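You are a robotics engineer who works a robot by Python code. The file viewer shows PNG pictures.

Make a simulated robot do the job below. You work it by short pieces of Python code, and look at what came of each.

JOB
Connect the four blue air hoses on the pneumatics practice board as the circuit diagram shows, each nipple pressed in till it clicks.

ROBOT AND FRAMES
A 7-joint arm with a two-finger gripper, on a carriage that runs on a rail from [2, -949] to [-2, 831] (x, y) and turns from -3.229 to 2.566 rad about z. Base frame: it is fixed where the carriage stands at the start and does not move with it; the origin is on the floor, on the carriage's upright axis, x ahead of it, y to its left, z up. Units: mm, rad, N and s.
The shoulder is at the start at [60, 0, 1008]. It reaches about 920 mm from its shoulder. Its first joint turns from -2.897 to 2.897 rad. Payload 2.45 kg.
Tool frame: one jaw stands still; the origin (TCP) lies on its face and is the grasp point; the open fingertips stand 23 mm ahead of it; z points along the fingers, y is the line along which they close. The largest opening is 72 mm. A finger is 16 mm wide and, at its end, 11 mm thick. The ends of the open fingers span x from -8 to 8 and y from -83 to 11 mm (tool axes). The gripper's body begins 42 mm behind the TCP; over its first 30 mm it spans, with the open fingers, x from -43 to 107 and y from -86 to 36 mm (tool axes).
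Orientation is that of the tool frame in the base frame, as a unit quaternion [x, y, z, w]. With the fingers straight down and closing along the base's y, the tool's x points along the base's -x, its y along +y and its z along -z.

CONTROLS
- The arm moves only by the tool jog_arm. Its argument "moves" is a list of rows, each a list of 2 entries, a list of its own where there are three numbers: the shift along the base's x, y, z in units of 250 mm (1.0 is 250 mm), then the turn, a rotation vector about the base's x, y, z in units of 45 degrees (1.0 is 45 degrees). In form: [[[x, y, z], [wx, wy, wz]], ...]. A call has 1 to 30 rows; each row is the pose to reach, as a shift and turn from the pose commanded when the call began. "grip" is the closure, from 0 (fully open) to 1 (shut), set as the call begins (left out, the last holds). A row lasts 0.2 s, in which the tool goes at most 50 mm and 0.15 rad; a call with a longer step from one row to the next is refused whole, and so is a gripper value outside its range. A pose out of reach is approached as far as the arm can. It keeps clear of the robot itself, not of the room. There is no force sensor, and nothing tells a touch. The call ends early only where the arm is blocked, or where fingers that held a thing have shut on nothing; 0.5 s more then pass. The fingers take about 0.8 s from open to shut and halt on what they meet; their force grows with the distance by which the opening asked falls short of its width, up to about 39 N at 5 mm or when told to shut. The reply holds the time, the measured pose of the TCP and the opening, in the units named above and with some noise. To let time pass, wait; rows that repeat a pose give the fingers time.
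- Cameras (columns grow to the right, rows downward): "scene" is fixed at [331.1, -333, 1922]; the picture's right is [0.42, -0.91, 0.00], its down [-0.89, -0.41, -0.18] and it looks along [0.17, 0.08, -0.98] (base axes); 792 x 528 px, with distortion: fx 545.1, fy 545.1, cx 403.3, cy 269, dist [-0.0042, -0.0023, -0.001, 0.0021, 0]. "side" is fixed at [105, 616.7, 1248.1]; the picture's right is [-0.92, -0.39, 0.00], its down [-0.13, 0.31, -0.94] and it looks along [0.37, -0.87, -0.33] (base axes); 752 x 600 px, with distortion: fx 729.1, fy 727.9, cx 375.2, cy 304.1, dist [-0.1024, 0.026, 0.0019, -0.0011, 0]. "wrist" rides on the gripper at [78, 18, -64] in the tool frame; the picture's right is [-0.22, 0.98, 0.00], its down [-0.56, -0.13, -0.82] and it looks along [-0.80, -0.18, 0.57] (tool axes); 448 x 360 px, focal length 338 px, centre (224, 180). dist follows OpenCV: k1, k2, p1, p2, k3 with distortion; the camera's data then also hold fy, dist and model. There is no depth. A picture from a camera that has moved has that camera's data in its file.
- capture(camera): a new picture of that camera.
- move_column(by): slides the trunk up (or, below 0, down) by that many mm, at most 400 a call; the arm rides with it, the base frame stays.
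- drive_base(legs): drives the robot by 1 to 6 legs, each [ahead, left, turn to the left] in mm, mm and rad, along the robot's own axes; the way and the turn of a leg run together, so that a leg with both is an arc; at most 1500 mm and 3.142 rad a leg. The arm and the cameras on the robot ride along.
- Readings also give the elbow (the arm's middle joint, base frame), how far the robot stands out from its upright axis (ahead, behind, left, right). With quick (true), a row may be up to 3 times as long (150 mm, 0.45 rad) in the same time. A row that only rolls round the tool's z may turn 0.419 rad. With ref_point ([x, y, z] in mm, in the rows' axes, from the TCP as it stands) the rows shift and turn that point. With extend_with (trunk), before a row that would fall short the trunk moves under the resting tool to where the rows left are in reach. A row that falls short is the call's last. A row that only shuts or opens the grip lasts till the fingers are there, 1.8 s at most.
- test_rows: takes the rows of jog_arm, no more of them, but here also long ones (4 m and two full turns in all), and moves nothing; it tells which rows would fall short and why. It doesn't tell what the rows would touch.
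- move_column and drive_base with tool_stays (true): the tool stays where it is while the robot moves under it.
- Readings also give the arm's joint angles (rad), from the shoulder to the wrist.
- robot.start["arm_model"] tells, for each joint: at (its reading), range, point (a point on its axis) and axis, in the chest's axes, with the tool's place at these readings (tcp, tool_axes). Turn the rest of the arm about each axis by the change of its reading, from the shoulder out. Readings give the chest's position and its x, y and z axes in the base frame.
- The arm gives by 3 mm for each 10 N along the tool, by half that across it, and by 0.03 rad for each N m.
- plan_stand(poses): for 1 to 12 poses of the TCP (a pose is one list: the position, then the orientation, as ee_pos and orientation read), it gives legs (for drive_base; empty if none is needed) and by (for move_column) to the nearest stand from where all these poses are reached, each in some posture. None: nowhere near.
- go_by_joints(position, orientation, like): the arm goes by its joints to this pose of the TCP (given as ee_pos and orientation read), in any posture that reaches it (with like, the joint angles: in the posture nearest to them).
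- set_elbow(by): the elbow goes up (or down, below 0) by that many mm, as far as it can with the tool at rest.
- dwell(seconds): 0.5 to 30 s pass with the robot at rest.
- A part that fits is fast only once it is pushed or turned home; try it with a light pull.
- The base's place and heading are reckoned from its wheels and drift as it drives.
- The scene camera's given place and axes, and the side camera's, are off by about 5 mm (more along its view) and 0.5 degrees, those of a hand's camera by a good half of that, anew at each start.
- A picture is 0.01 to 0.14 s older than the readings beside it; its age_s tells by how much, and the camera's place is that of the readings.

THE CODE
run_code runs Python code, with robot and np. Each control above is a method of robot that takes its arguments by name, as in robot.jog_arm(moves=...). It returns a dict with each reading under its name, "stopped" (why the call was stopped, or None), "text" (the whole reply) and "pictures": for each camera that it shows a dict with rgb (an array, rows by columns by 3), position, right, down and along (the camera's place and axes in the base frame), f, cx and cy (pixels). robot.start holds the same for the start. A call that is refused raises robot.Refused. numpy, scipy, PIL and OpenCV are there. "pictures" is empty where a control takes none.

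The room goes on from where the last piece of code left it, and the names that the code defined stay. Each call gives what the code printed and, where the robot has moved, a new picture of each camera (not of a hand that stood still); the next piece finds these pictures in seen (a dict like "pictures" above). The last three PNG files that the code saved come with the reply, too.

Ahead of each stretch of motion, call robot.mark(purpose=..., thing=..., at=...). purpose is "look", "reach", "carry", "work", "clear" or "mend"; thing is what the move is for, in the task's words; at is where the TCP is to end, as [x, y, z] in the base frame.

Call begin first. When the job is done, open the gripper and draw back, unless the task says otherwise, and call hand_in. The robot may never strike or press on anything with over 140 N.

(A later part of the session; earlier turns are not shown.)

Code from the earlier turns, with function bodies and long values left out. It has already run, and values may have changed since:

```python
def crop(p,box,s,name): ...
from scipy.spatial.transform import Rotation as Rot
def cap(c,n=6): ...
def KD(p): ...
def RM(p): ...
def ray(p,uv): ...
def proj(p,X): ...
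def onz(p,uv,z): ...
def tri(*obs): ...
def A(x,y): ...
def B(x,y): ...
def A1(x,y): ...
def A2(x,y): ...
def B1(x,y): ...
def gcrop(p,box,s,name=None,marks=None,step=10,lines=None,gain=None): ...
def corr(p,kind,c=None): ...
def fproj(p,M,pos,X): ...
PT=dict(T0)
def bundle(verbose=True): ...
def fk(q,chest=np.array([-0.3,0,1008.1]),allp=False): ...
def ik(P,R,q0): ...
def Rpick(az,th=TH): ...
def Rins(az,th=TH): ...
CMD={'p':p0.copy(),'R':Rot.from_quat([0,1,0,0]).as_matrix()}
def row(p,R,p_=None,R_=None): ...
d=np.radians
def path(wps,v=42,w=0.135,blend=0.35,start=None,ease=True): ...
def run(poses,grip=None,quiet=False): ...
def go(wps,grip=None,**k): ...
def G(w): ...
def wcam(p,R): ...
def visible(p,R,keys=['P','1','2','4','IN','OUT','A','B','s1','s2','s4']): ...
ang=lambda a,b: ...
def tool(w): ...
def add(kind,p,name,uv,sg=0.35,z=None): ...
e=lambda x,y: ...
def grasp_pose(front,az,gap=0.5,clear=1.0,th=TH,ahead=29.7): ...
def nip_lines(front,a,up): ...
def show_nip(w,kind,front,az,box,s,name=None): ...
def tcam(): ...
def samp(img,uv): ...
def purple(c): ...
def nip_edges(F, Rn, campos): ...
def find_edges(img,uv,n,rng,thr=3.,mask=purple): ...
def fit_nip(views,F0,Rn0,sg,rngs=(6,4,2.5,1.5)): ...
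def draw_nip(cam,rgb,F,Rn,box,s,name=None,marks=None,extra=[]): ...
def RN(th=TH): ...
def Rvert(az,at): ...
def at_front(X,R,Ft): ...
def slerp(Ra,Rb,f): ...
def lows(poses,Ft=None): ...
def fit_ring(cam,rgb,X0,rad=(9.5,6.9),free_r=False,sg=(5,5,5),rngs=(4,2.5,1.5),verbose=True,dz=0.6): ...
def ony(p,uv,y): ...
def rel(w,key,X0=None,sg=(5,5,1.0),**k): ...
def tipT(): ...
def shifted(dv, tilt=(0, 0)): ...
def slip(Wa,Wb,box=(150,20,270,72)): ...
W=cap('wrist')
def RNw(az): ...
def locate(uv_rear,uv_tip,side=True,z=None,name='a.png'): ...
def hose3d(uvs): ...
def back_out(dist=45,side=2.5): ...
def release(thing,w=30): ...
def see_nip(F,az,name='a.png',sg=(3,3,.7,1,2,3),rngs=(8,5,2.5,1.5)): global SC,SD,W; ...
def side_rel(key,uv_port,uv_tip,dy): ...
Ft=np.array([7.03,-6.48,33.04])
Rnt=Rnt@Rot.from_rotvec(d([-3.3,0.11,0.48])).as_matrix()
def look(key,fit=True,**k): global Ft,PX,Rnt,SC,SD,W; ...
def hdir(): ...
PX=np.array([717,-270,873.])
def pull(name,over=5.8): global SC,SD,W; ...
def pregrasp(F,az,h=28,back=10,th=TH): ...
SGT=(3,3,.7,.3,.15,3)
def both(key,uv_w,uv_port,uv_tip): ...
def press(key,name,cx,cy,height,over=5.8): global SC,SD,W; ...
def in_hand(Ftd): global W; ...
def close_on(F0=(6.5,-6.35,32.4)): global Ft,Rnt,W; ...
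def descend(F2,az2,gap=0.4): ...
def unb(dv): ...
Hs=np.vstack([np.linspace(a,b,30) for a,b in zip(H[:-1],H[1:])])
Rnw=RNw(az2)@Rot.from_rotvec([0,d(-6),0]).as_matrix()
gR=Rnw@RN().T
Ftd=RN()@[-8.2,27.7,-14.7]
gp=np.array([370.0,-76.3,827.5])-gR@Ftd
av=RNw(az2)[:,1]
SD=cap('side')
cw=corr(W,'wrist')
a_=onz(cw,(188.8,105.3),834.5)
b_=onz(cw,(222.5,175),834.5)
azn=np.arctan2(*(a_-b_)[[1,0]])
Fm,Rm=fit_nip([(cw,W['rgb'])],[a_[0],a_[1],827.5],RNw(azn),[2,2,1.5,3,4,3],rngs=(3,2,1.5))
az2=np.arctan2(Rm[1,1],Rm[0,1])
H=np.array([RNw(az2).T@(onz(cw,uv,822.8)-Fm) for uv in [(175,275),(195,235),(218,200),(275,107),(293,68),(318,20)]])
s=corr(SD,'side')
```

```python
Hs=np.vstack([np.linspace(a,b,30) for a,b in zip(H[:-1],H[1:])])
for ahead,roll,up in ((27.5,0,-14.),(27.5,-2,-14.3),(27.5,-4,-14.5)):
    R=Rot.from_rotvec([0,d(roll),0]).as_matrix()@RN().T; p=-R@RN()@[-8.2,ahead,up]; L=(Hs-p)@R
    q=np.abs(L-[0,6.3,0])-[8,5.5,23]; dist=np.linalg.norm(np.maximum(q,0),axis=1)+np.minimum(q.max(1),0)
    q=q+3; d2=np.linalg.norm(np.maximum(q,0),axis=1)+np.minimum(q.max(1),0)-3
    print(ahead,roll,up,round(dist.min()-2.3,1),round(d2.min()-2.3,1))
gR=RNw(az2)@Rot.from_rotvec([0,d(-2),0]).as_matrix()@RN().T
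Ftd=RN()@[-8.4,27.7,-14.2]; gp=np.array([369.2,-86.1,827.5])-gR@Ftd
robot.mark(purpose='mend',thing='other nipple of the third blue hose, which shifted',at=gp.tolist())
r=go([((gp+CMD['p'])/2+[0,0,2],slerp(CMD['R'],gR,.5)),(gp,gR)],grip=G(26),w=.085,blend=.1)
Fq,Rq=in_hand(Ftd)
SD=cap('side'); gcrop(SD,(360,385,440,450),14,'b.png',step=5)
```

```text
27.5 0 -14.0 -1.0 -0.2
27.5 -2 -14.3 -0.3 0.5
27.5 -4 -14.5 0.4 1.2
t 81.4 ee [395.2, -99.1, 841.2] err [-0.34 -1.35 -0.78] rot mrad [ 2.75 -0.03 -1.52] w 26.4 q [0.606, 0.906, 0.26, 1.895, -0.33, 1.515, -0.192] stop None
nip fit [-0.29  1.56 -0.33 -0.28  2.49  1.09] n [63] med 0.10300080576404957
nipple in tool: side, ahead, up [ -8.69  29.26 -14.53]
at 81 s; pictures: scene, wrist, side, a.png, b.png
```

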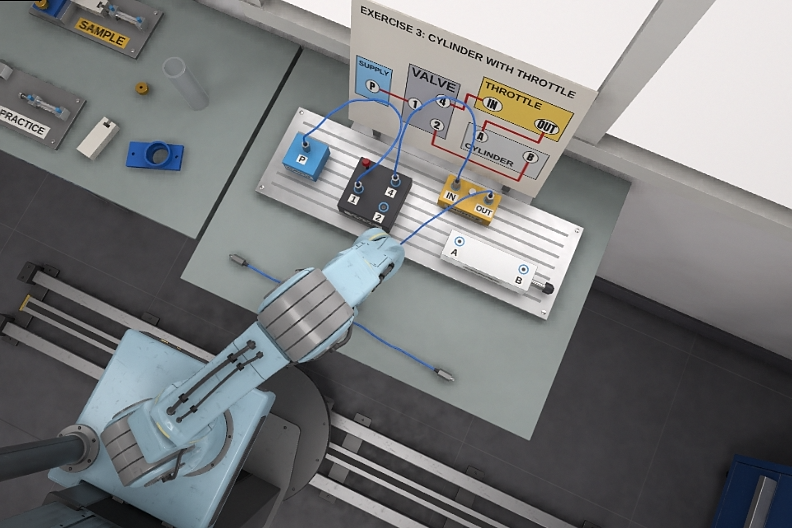

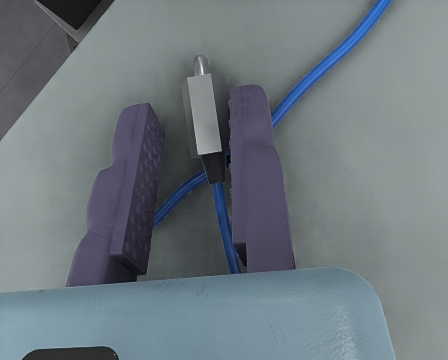

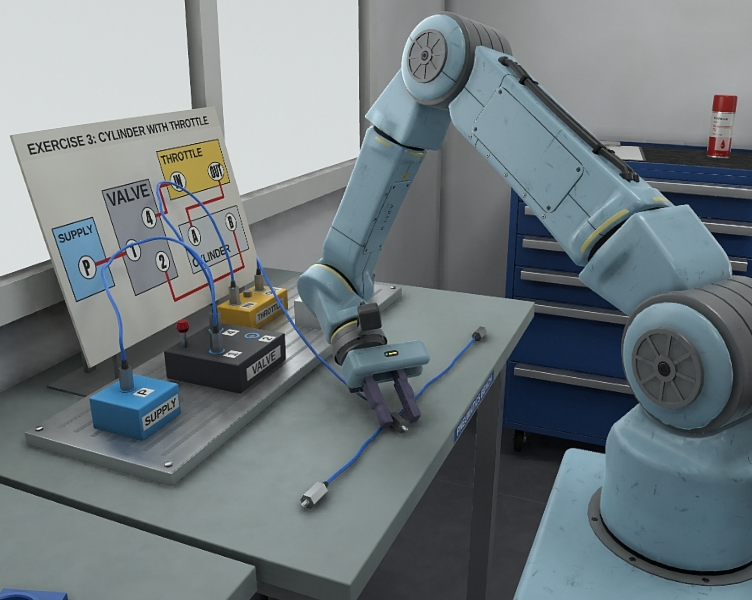

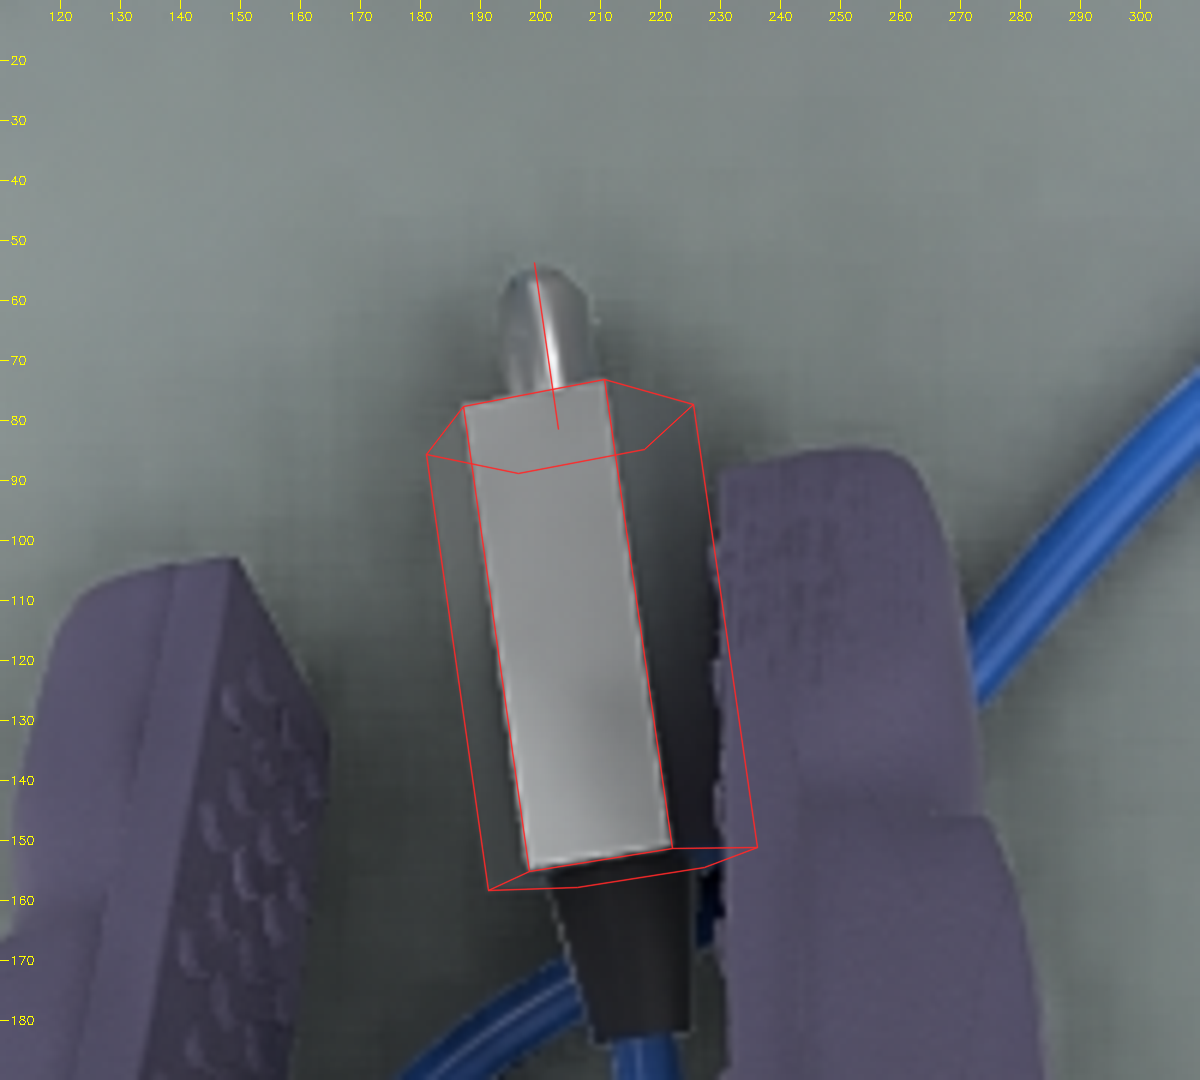

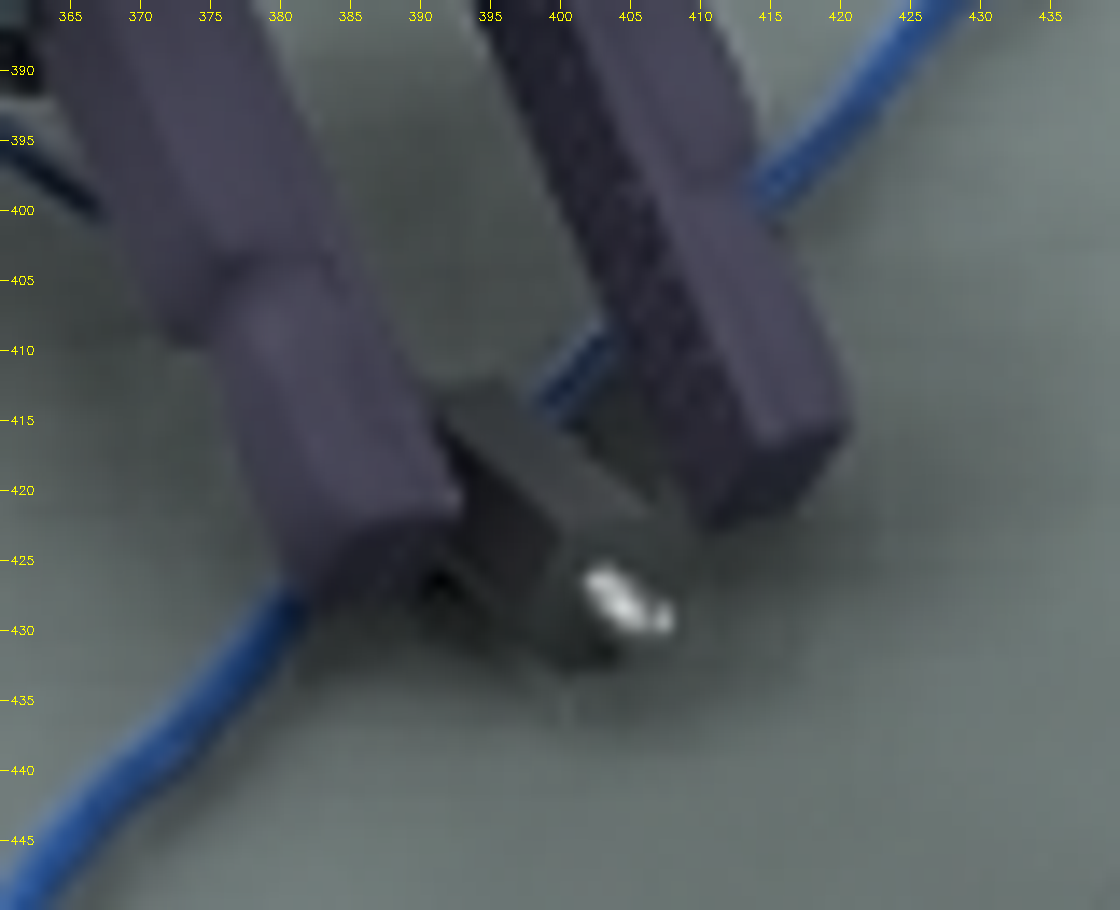

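```python
robot.mark(purpose='reach',thing='other nipple of the third blue hose',at=CMD['p'].tolist())
ok=close_on(RN()@[-6.4,29.2,-14.3]); print(ok)
AZ=d(40); Ri=Rvert(AZ,Rnt[:,1]); Fw=CMD['p']+CMD['R']@Ft; Rg=CMD['R']; hv=np.array([np.cos(AZ),np.sin(AZ),0])
OFFt=np.array([-1.5,1.4,0.3])
wps=[at_front(Fw+[7,-6,32],Rg,Ft)+(22,),at_front([450,-190,910],slerp(Rg,Ri,.38),Ft),at_front([525,-295,932],slerp(Rg,Ri,.75),Ft),at_front([583,-335,918],slerp(Rg,Ri,.97),Ft),at_front(PT['A']+OFFt-5*hv+[0,0,16],Ri,Ft)+(16,)]
t=robot.test_rows(moves=[row(*s) for s in path(wps)])['text']; print(t); lows(path(wps)[::2],Ft)
if ok and 'every row' in t:
    robot.mark(purpose='carry',thing='third hose nipple to cylinder port A',at=at_front(PT['A'],Ri,Ft)[0].tolist())
    r=go(wps[:3])
```

```text
t 82.1 ee [395.2, -99.1, 841.2] err [-0.34 -1.35 -0.78] rot mrad [ 2.75 -0.03 -1.52] w 14.3 q [0.606, 0.906, 0.26, 1.895, -0.33, 1.517, -0.192] stop None
nip fit [-0.02  0.07 -0.14 -0.23  2.68 -0.15] n [51] med 0.13463285371637712
Ft [ 4.96 -6.42 32.26] [ -6.42  29.27 -14.44] [0.57 0.   0.82]
True
every row is in reach
[372. -86. 840.] {'ftip': [369, -113, 834], 'body': [380, -197, 856], 'box': [435, -156, 846], 'cam': [416, -74, 953]}
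[ 389. -109.  868.] {'ftip': [388, -136, 862], 'body': [404, -219, 886], 'box': [456, -174, 883], 'cam': [418, -94, 986]}
[ 415. -144.  886.] {'ftip': [419, -172, 880], 'body': [440, -252, 908], 'box': [485, -200, 916], 'cam': [396, -153, 1004]}
[ 442. -180.  904.] {'ftip': [451, -206, 900], 'body': [476, -283, 934], 'box': [511, -225, 950], 'cam': [399, -192, 1016]}
[ 469. -217.  915.] {'ftip': [483, -242, 913], 'body': [510, -315, 953], 'box': [532, -253, 975], 'cam': [404, -237, 1014]}
[ 496. -256.  922.] {'ftip': [497, -281, 924], 'body': [493, -355, 970], 'box': [548, -283, 996], 'cam': [414, -286, 1005]}
[ 524. -292.  930.] {'ftip': [529, -317, 933], 'body': [525, -392, 978], 'box': [562, -313, 1014], 'cam': [431, -334, 994]}
[ 559. -319.  923.] {'ftip': [566, -343, 928], 'body': [563, -418, 972], 'box': [579, -335, 1014], 'cam': [461, -374, 966]}
[ 590. -332.  912.] {'ftip': [599, -356, 917], 'body': [597, -431, 962], 'box': [597, -347, 1005], 'cam': [493, -398, 937]}
[ 608. -326.  897.] {'ftip': [591, -318, 902], 'body': [536, -331, 947], 'box': [586, -310, 990], 'cam': [511, -394, 919]}
t 85.4 ee [522.1, -298.0, 964.6] err [-0.2  -0.94 -0.49] rot mrad [ 0.04 -1.17  4.01] w 14.3 q [1.066, 0.742, 0.621, 1.571, -0.396, 1.136, -1.197] stop None
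at 85 s; pictures: scene, wrist, side, c.png
```

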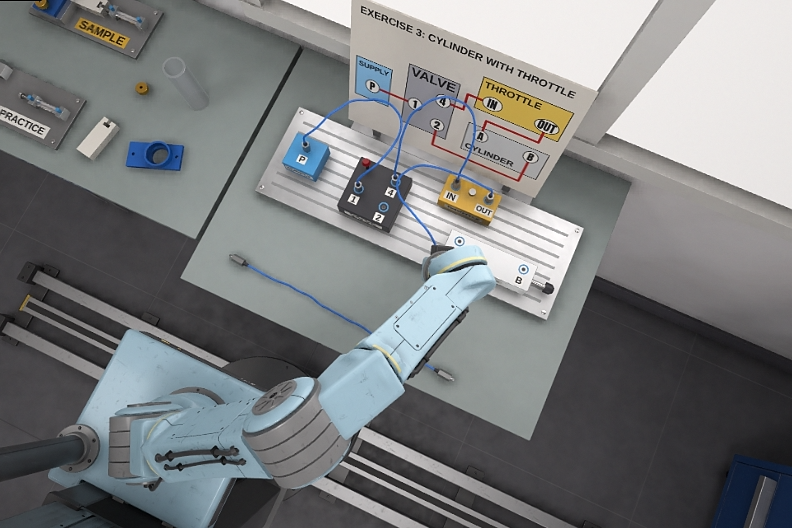

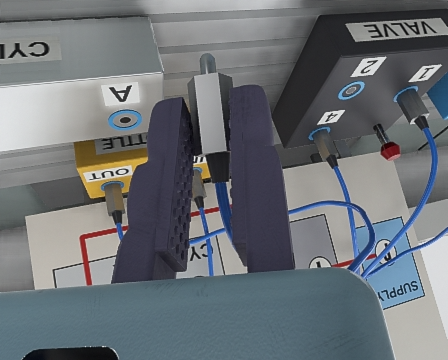

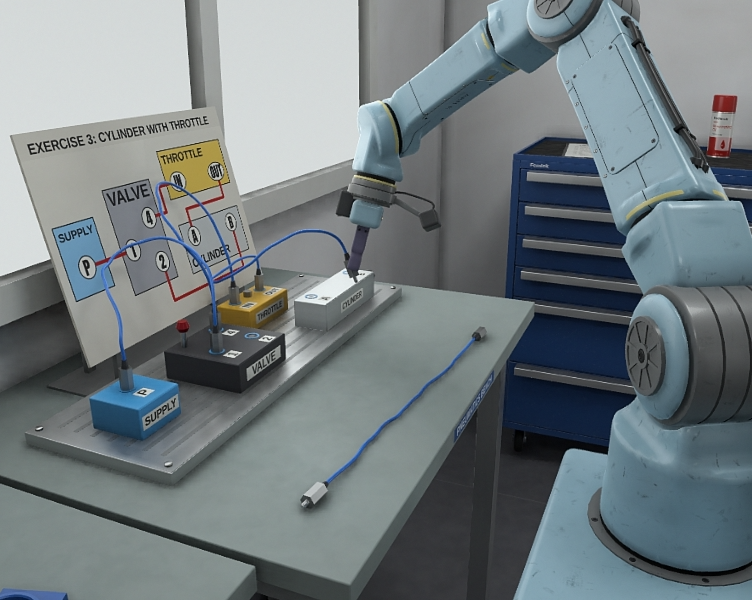

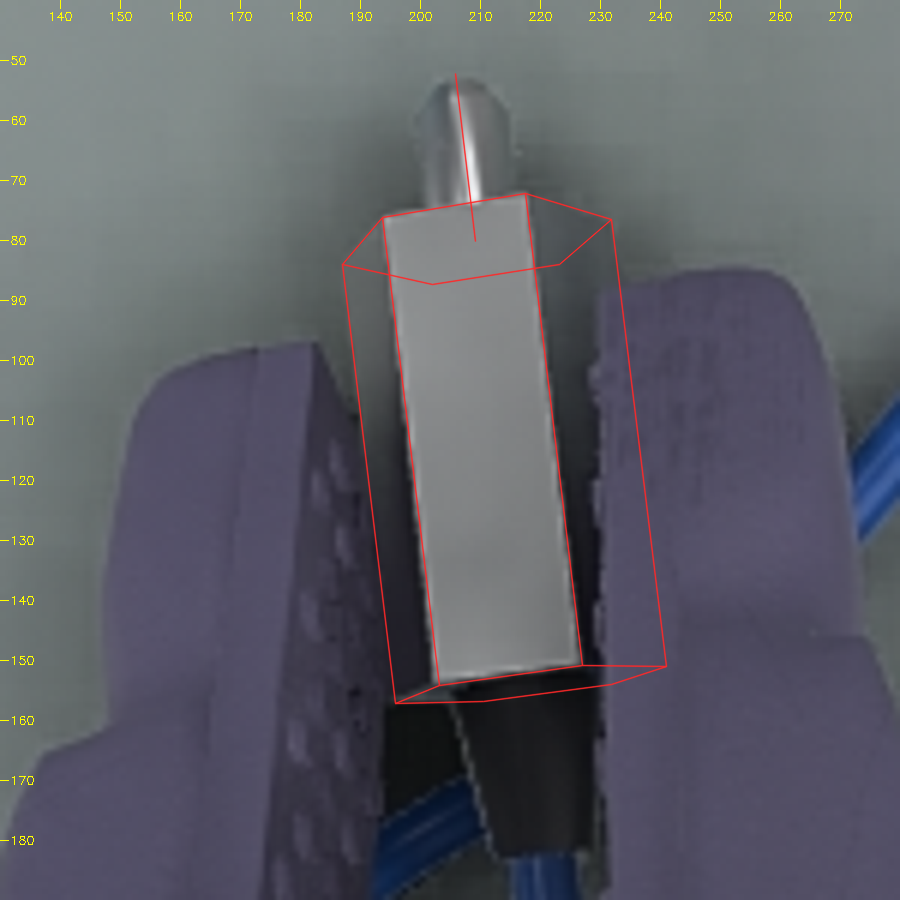

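```python
r=go(wps[3:])
dv=look('A',X0=PT['A']+OFFt,rngs=(8,4,2.5,1.5)); print(unb(dv))
```

```text
t 87.4 ee [594.2, -331.7, 926.3] err [ 1.34 -0.99  0.47] rot mrad [-0.44  0.43  0.21] w 14.3 q [1.161, 0.995, 0.82, 1.417, -0.335, 0.908, -1.553] stop None
nip fit [ 0.07 -0.05 -0.18 -0.14  0.91 -0.73] n [49] med 0.10925185994509089
Ft [ 4.78 -6.36 32.33] [0.57 0.02 0.82]
ring [-1.49 -0.49 -0.59 10.2   7.12] [72, 72] med 0.16
port [ 610.35 -323.75  879.93] tip [ 608.57 -325.39  885.57] port-tip [ 1.78  1.64 -5.65] axis [-0.35  0.6 ]
[ 2.89  2.27 -6.21]
at 87 s; pictures: scene, wrist, side, a.png
```

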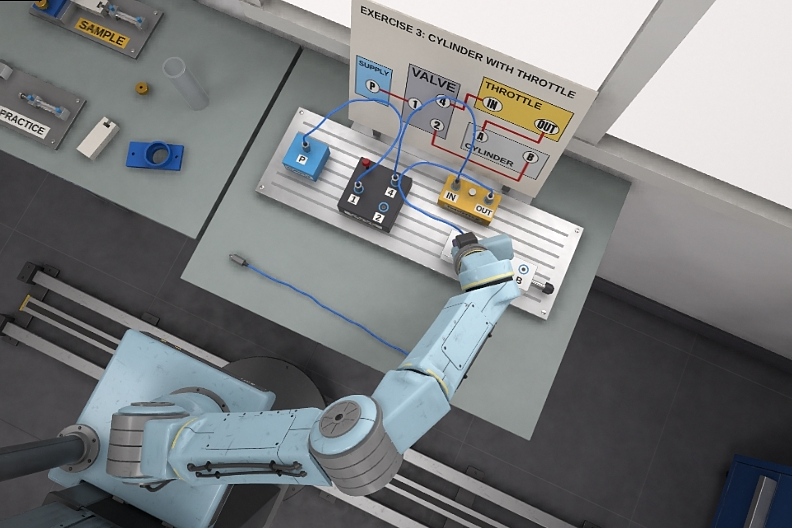

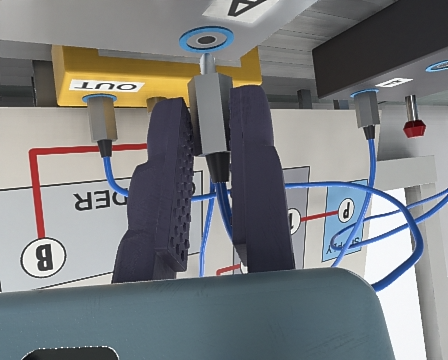

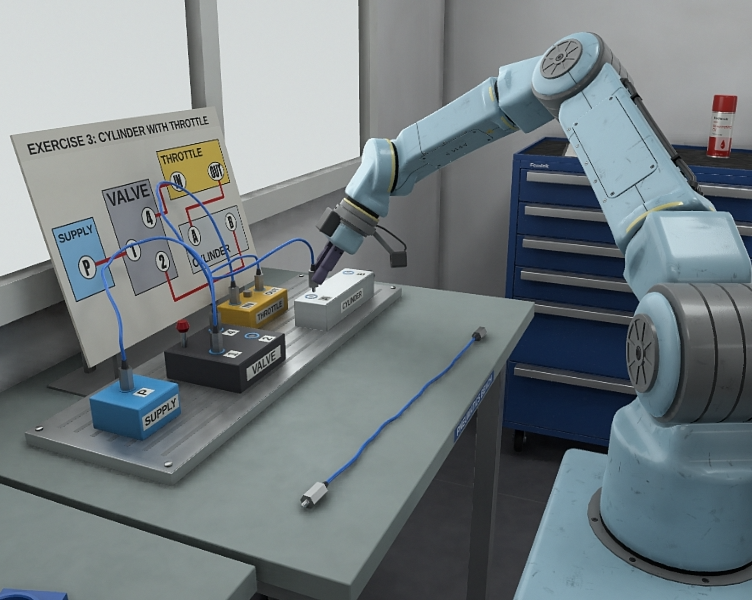

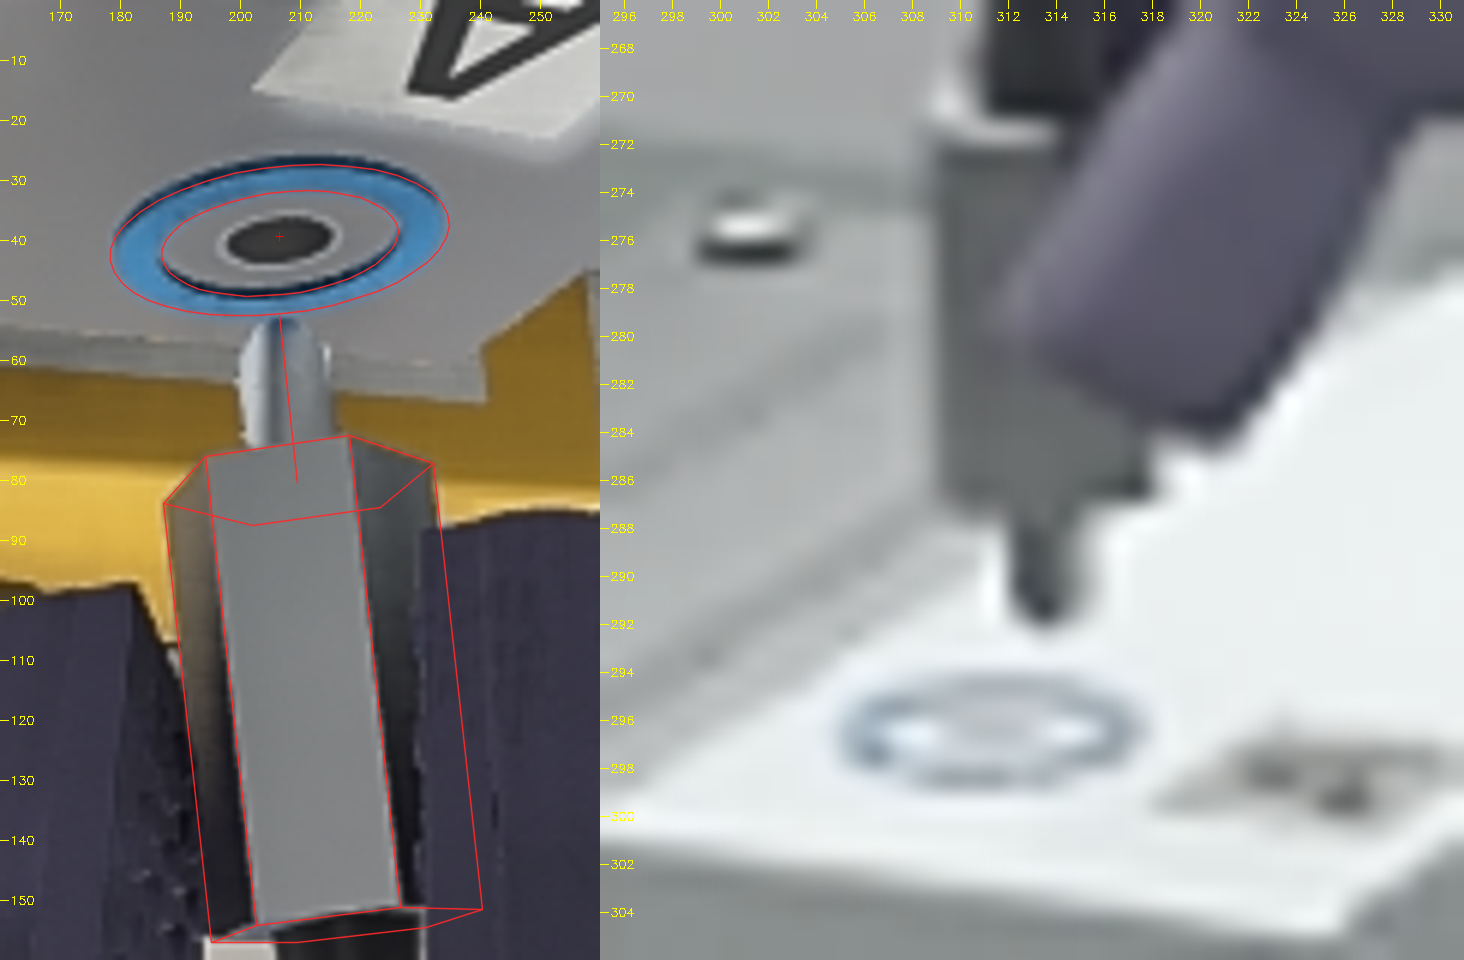

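```python
v=both('A',(206.6,39.7),(311.3,296.4),(313.7,292.3)); m=(v+unb(dv))/2
r=go([shifted([m[0],m[1],m[2]+2.8],(-.2,.3))],v=7)
dv=look('A',X0=PX); print(unb(dv))
```

```text
both [ 3.12  2.45 -6.2 ] [ 0.01 -0.02 -0.02 -0.15]
t 88.0 ee [597.0, -328.5, 922.7] err [ 1.27 -0.36  0.3 ] rot mrad [-2.28 -0.69 -0.45] w 14.3 q [1.15, 0.998, 0.815, 1.419, -0.335, 0.888, -1.545] stop None
nip fit [ 0.01  0.01 -0.   -0.07  0.25 -0.2 ] n [49] med 0.15098184543964677
Ft [ 4.79 -6.35 32.34] [0.57 0.02 0.82]
ring [-0.76 -0.69  1.62 10.2   7.12] [66, 66] med 0.22
port [ 609.59 -324.45  881.54] tip [ 611.53 -323.72  883.17] port-tip [-1.94 -0.72 -1.62] axis [-0.26  0.32]
[-0.81 -0.09 -2.16]
at 88 s; pictures: scene, wrist, side, a.png
```

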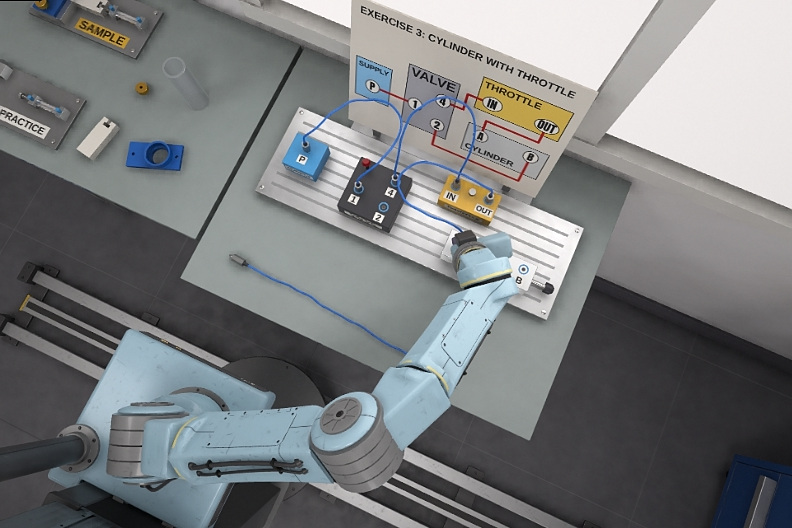

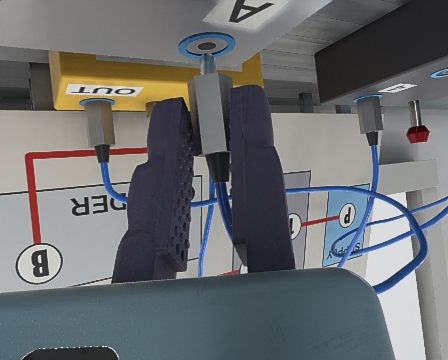

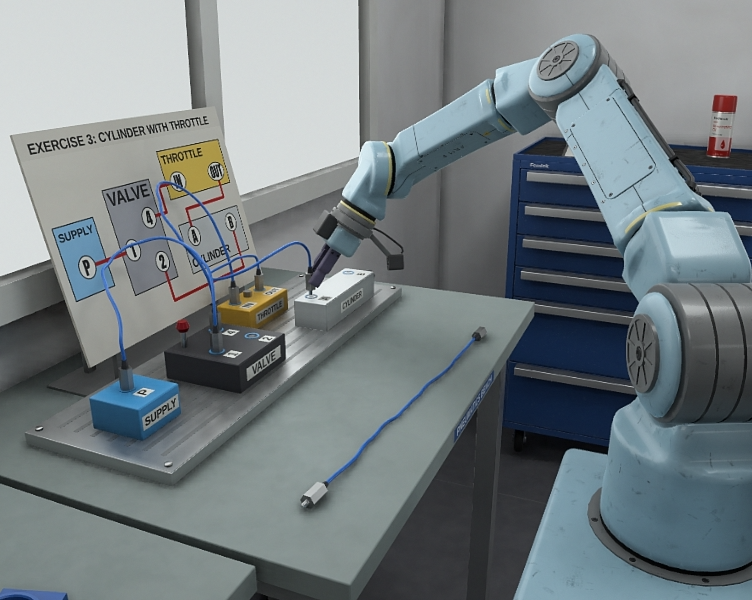

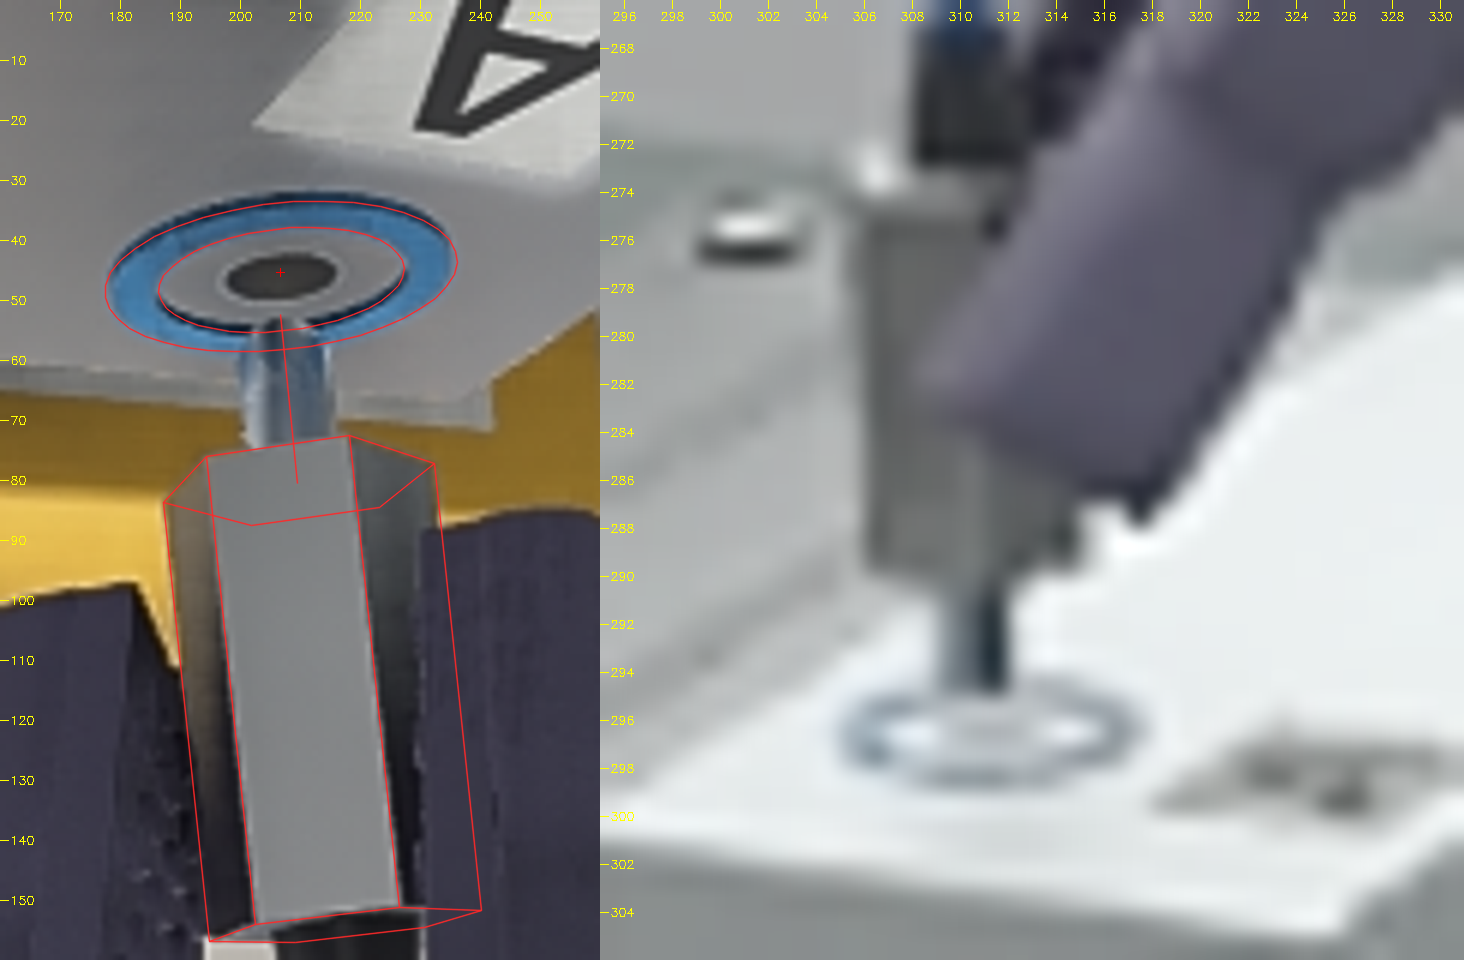

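```python
if press('A','cylinder port A',-.8,-.2,2.2): pull('cylinder port A')
FL,azL=locate(A1(250,677),A1(85,588),name='b.png')
hose3d([(440,223),(420,215),(405,203),(399,187),(402,171),(415,163),(440,166),(470,178)])
```

```text
t 89.4 ee [595.2, -328.0, 908.8] err [-0.65 -0.44  4.4 ] rot mrad [-2.57 -5.49 -0.75] w 14.3 q [1.155, 1.018, 0.813, 1.431, -0.33, 0.857, -1.548] stop None
depth 11.406473742853155
t 90.1 ee [595.6, -327.9, 909.0] err [ 0.67  0.44 -3.8 ] rot mrad [-4.25  4.69  0.14] w 14.3 q [1.15, 1.012, 0.808, 1.428, -0.335, 0.867, -1.545] stop None
shift of block, of nipple in the hand picture (mm): [(array([ 0.06, -0.43]), 0.99), (array([0.  , 0.25]), 0.98)]
len 44.62117824759412 [400.43  89.13 827.  ] 86.61998732948872
nip fit [ 0.63  0.97 -0.11 -0.07 -0.07 -0.53] n [76, 70] med 0.07449593076775561
[401.11  90.06 826.89] 86.08706072922425
(440, 223) [[606, -279, 968]]
(420, 215) [[604, -240, 971]]
(405, 203) [[616, -205, 964]]
(399, 187) [[643, -180, 952], [634, -184, 981]]
(402, 171) [[682, -168, 930], [677, -170, 945], [670, -174, 965], [663, -177, 985]]
(415, 163) [[703, -186, 942], [699, -187, 951], [682, -194, 998]]
(440, 166) [[730, -228, 909], [727, -229, 916], [725, -230, 922], [718, -232, 941], [705, -235, 973]]
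(470, 178) [[734, -292, 904], [720, -294, 940]]
at 90 s; pictures: scene, wrist, side, a.png, b.png
```

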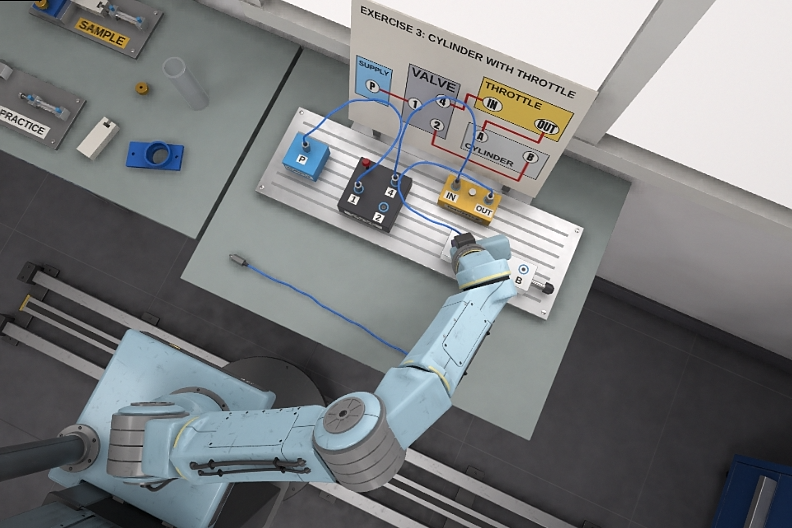

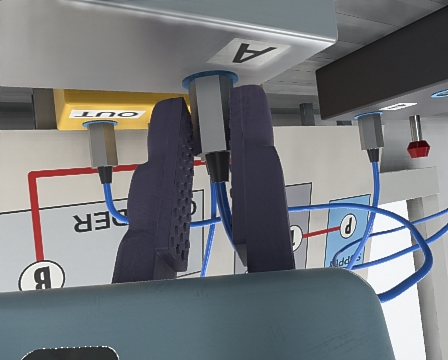

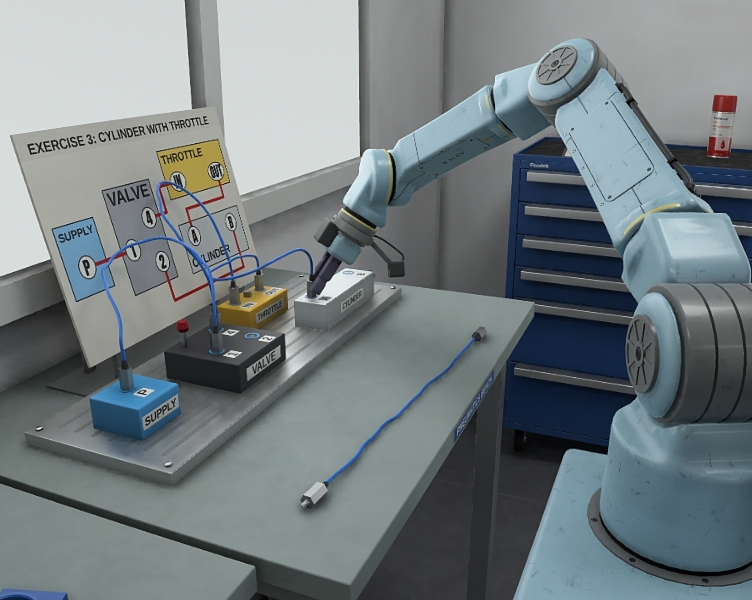

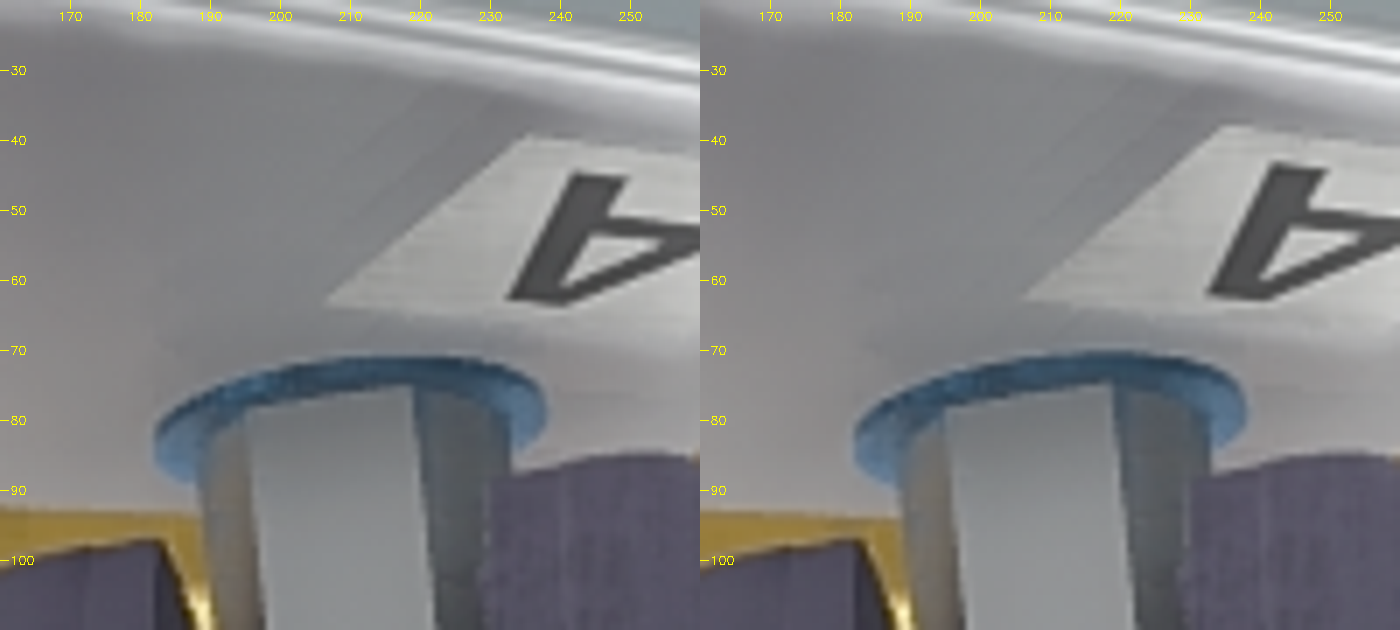

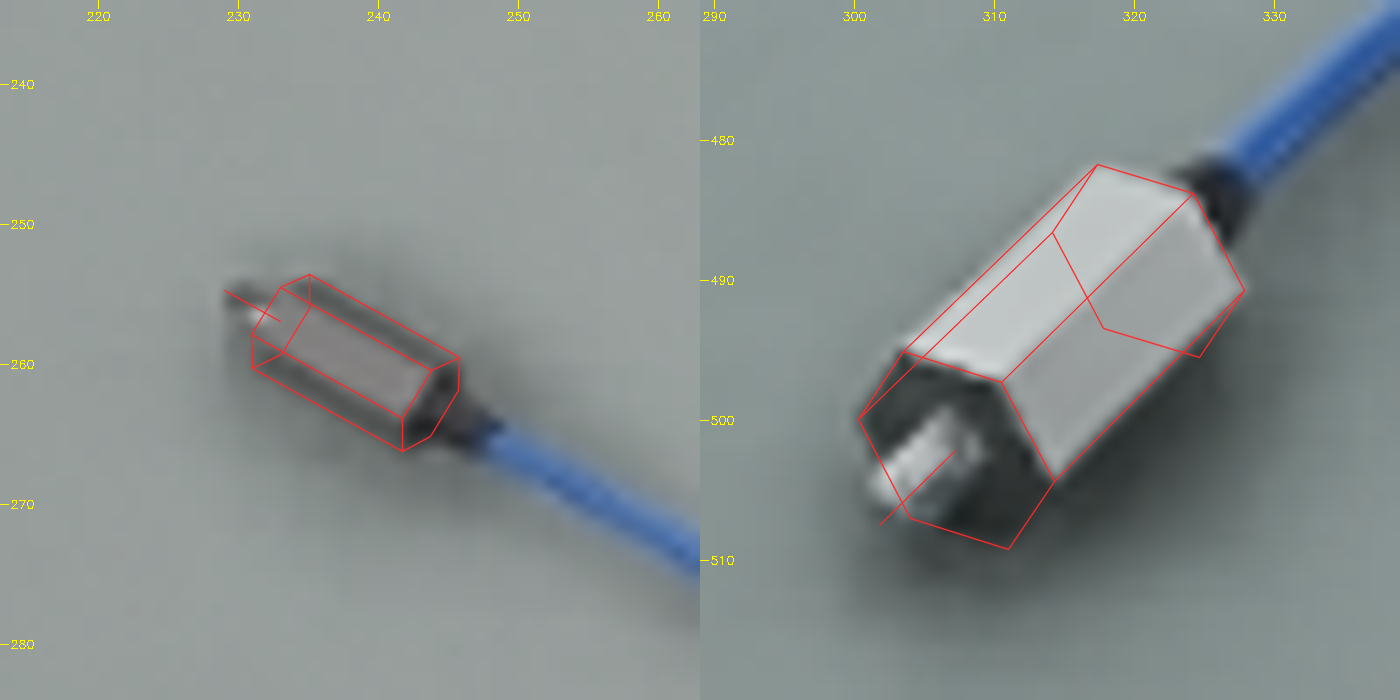

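```python
F,az=FL,azL
release('third hose nipple in cylinder port A',w=27)
pre=pregrasp(F,az)
wps=[back_out(45,2)+(25,),(np.array([505,-280,950.]),slerp(CMD['R'],pre[1],.2)),(pre[0]+[8,-55,28],slerp(CMD['R'],pre[1],.9)),pre]
pp=path(wps); lows(pp[1::2]); t=robot.test_rows(moves=[row(*s) for s in pp])['text']; print(t)
robot.mark(purpose='reach',thing='left nipple of the fourth blue hose',at=grasp_pose(F,az)[0].tolist())
if 'every row' in t:
    r=go(wps)
    F2,az2=see_nip(F,az,sg=SGT,rngs=(5,3,2,1.5))
```

```text
t 90.8 ee [596.2, -327.1, 910.5] err [ 1.15 -0.17  0.21] rot mrad [-2.09 -1.25  0.2 ] w 26.9 q [1.152, 1.014, 0.812, 1.431, -0.33, 0.86, -1.545] stop None
[ 576. -338.  941.] {'ftip': [574, -325, 918], 'body': [519, -338, 962], 'box': [569, -317, 1005], 'cam': [494, -401, 935]}
[ 542. -313.  949.] {'ftip': [559, -333, 920], 'body': [551, -411, 960], 'box': [568, -331, 1008], 'cam': [451, -362, 951]}
[ 508. -281.  949.] {'ftip': [516, -300, 917], 'body': [500, -379, 952], 'box': [539, -309, 1002], 'cam': [411, -313, 964]}
[ 493. -241.  942.] {'ftip': [492, -258, 908], 'body': [467, -336, 939], 'box': [526, -280, 986], 'cam': [395, -258, 972]}
[ 480. -200.  935.] {'ftip': [470, -213, 900], 'body': [437, -289, 929], 'box': [512, -249, 968], 'cam': [387, -203, 980]}
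[ 467. -159.  927.] {'ftip': [464, -173, 891], 'body': [451, -256, 915], 'box': [495, -216, 950], 'cam': [384, -151, 988]}
[ 454. -119.  919.] {'ftip': [443, -128, 883], 'body': [419, -209, 903], 'box': [475, -182, 933], 'cam': [386, -103, 995]}
[442. -78. 911.] {'ftip': [423, -81, 877], 'body': [388, -159, 895], 'box': [452, -145, 916], 'cam': [391, -59, 999]}
[429. -37. 903.] {'ftip': [404, -34, 873], 'body': [359, -106, 891], 'box': [427, -105, 902], 'cam': [398, -19, 1000]}
[417.   7. 890.] {'ftip': [389, 18, 866], 'body': [335, -47, 887], 'box': [403, -59, 884], 'cam': [438, 19, 991]}
[411.  50. 869.] {'ftip': [423, 63, 849], 'body': [444, -1, 873], 'box': [387, -13, 861], 'cam': [446, 50, 966]}
every row is in reach
t 95.7 ee [410.1, 49.8, 867.7] err [-0.85  0.2  -1.05] rot mrad [-2.03  6.28 -1.85] w 26.9 q [0.723, 0.787, 0.543, 2.363, 0.922, 0.73, 0.091] stop None
nip fit [ 0.78 -1.51  0.07  0.01 -0.01 -0.34] n [84] med 0.09037867870636465
F [401.79  88.51 826.96] az 85.74976600686482 tool-cmd [-0.19  0.46 -0.73] F in cmd frame [401.98  88.04 827.7 ] in tool [-11.93 -11.42  54.51]
at 96 s; pictures: scene, wrist, side, a.png
```

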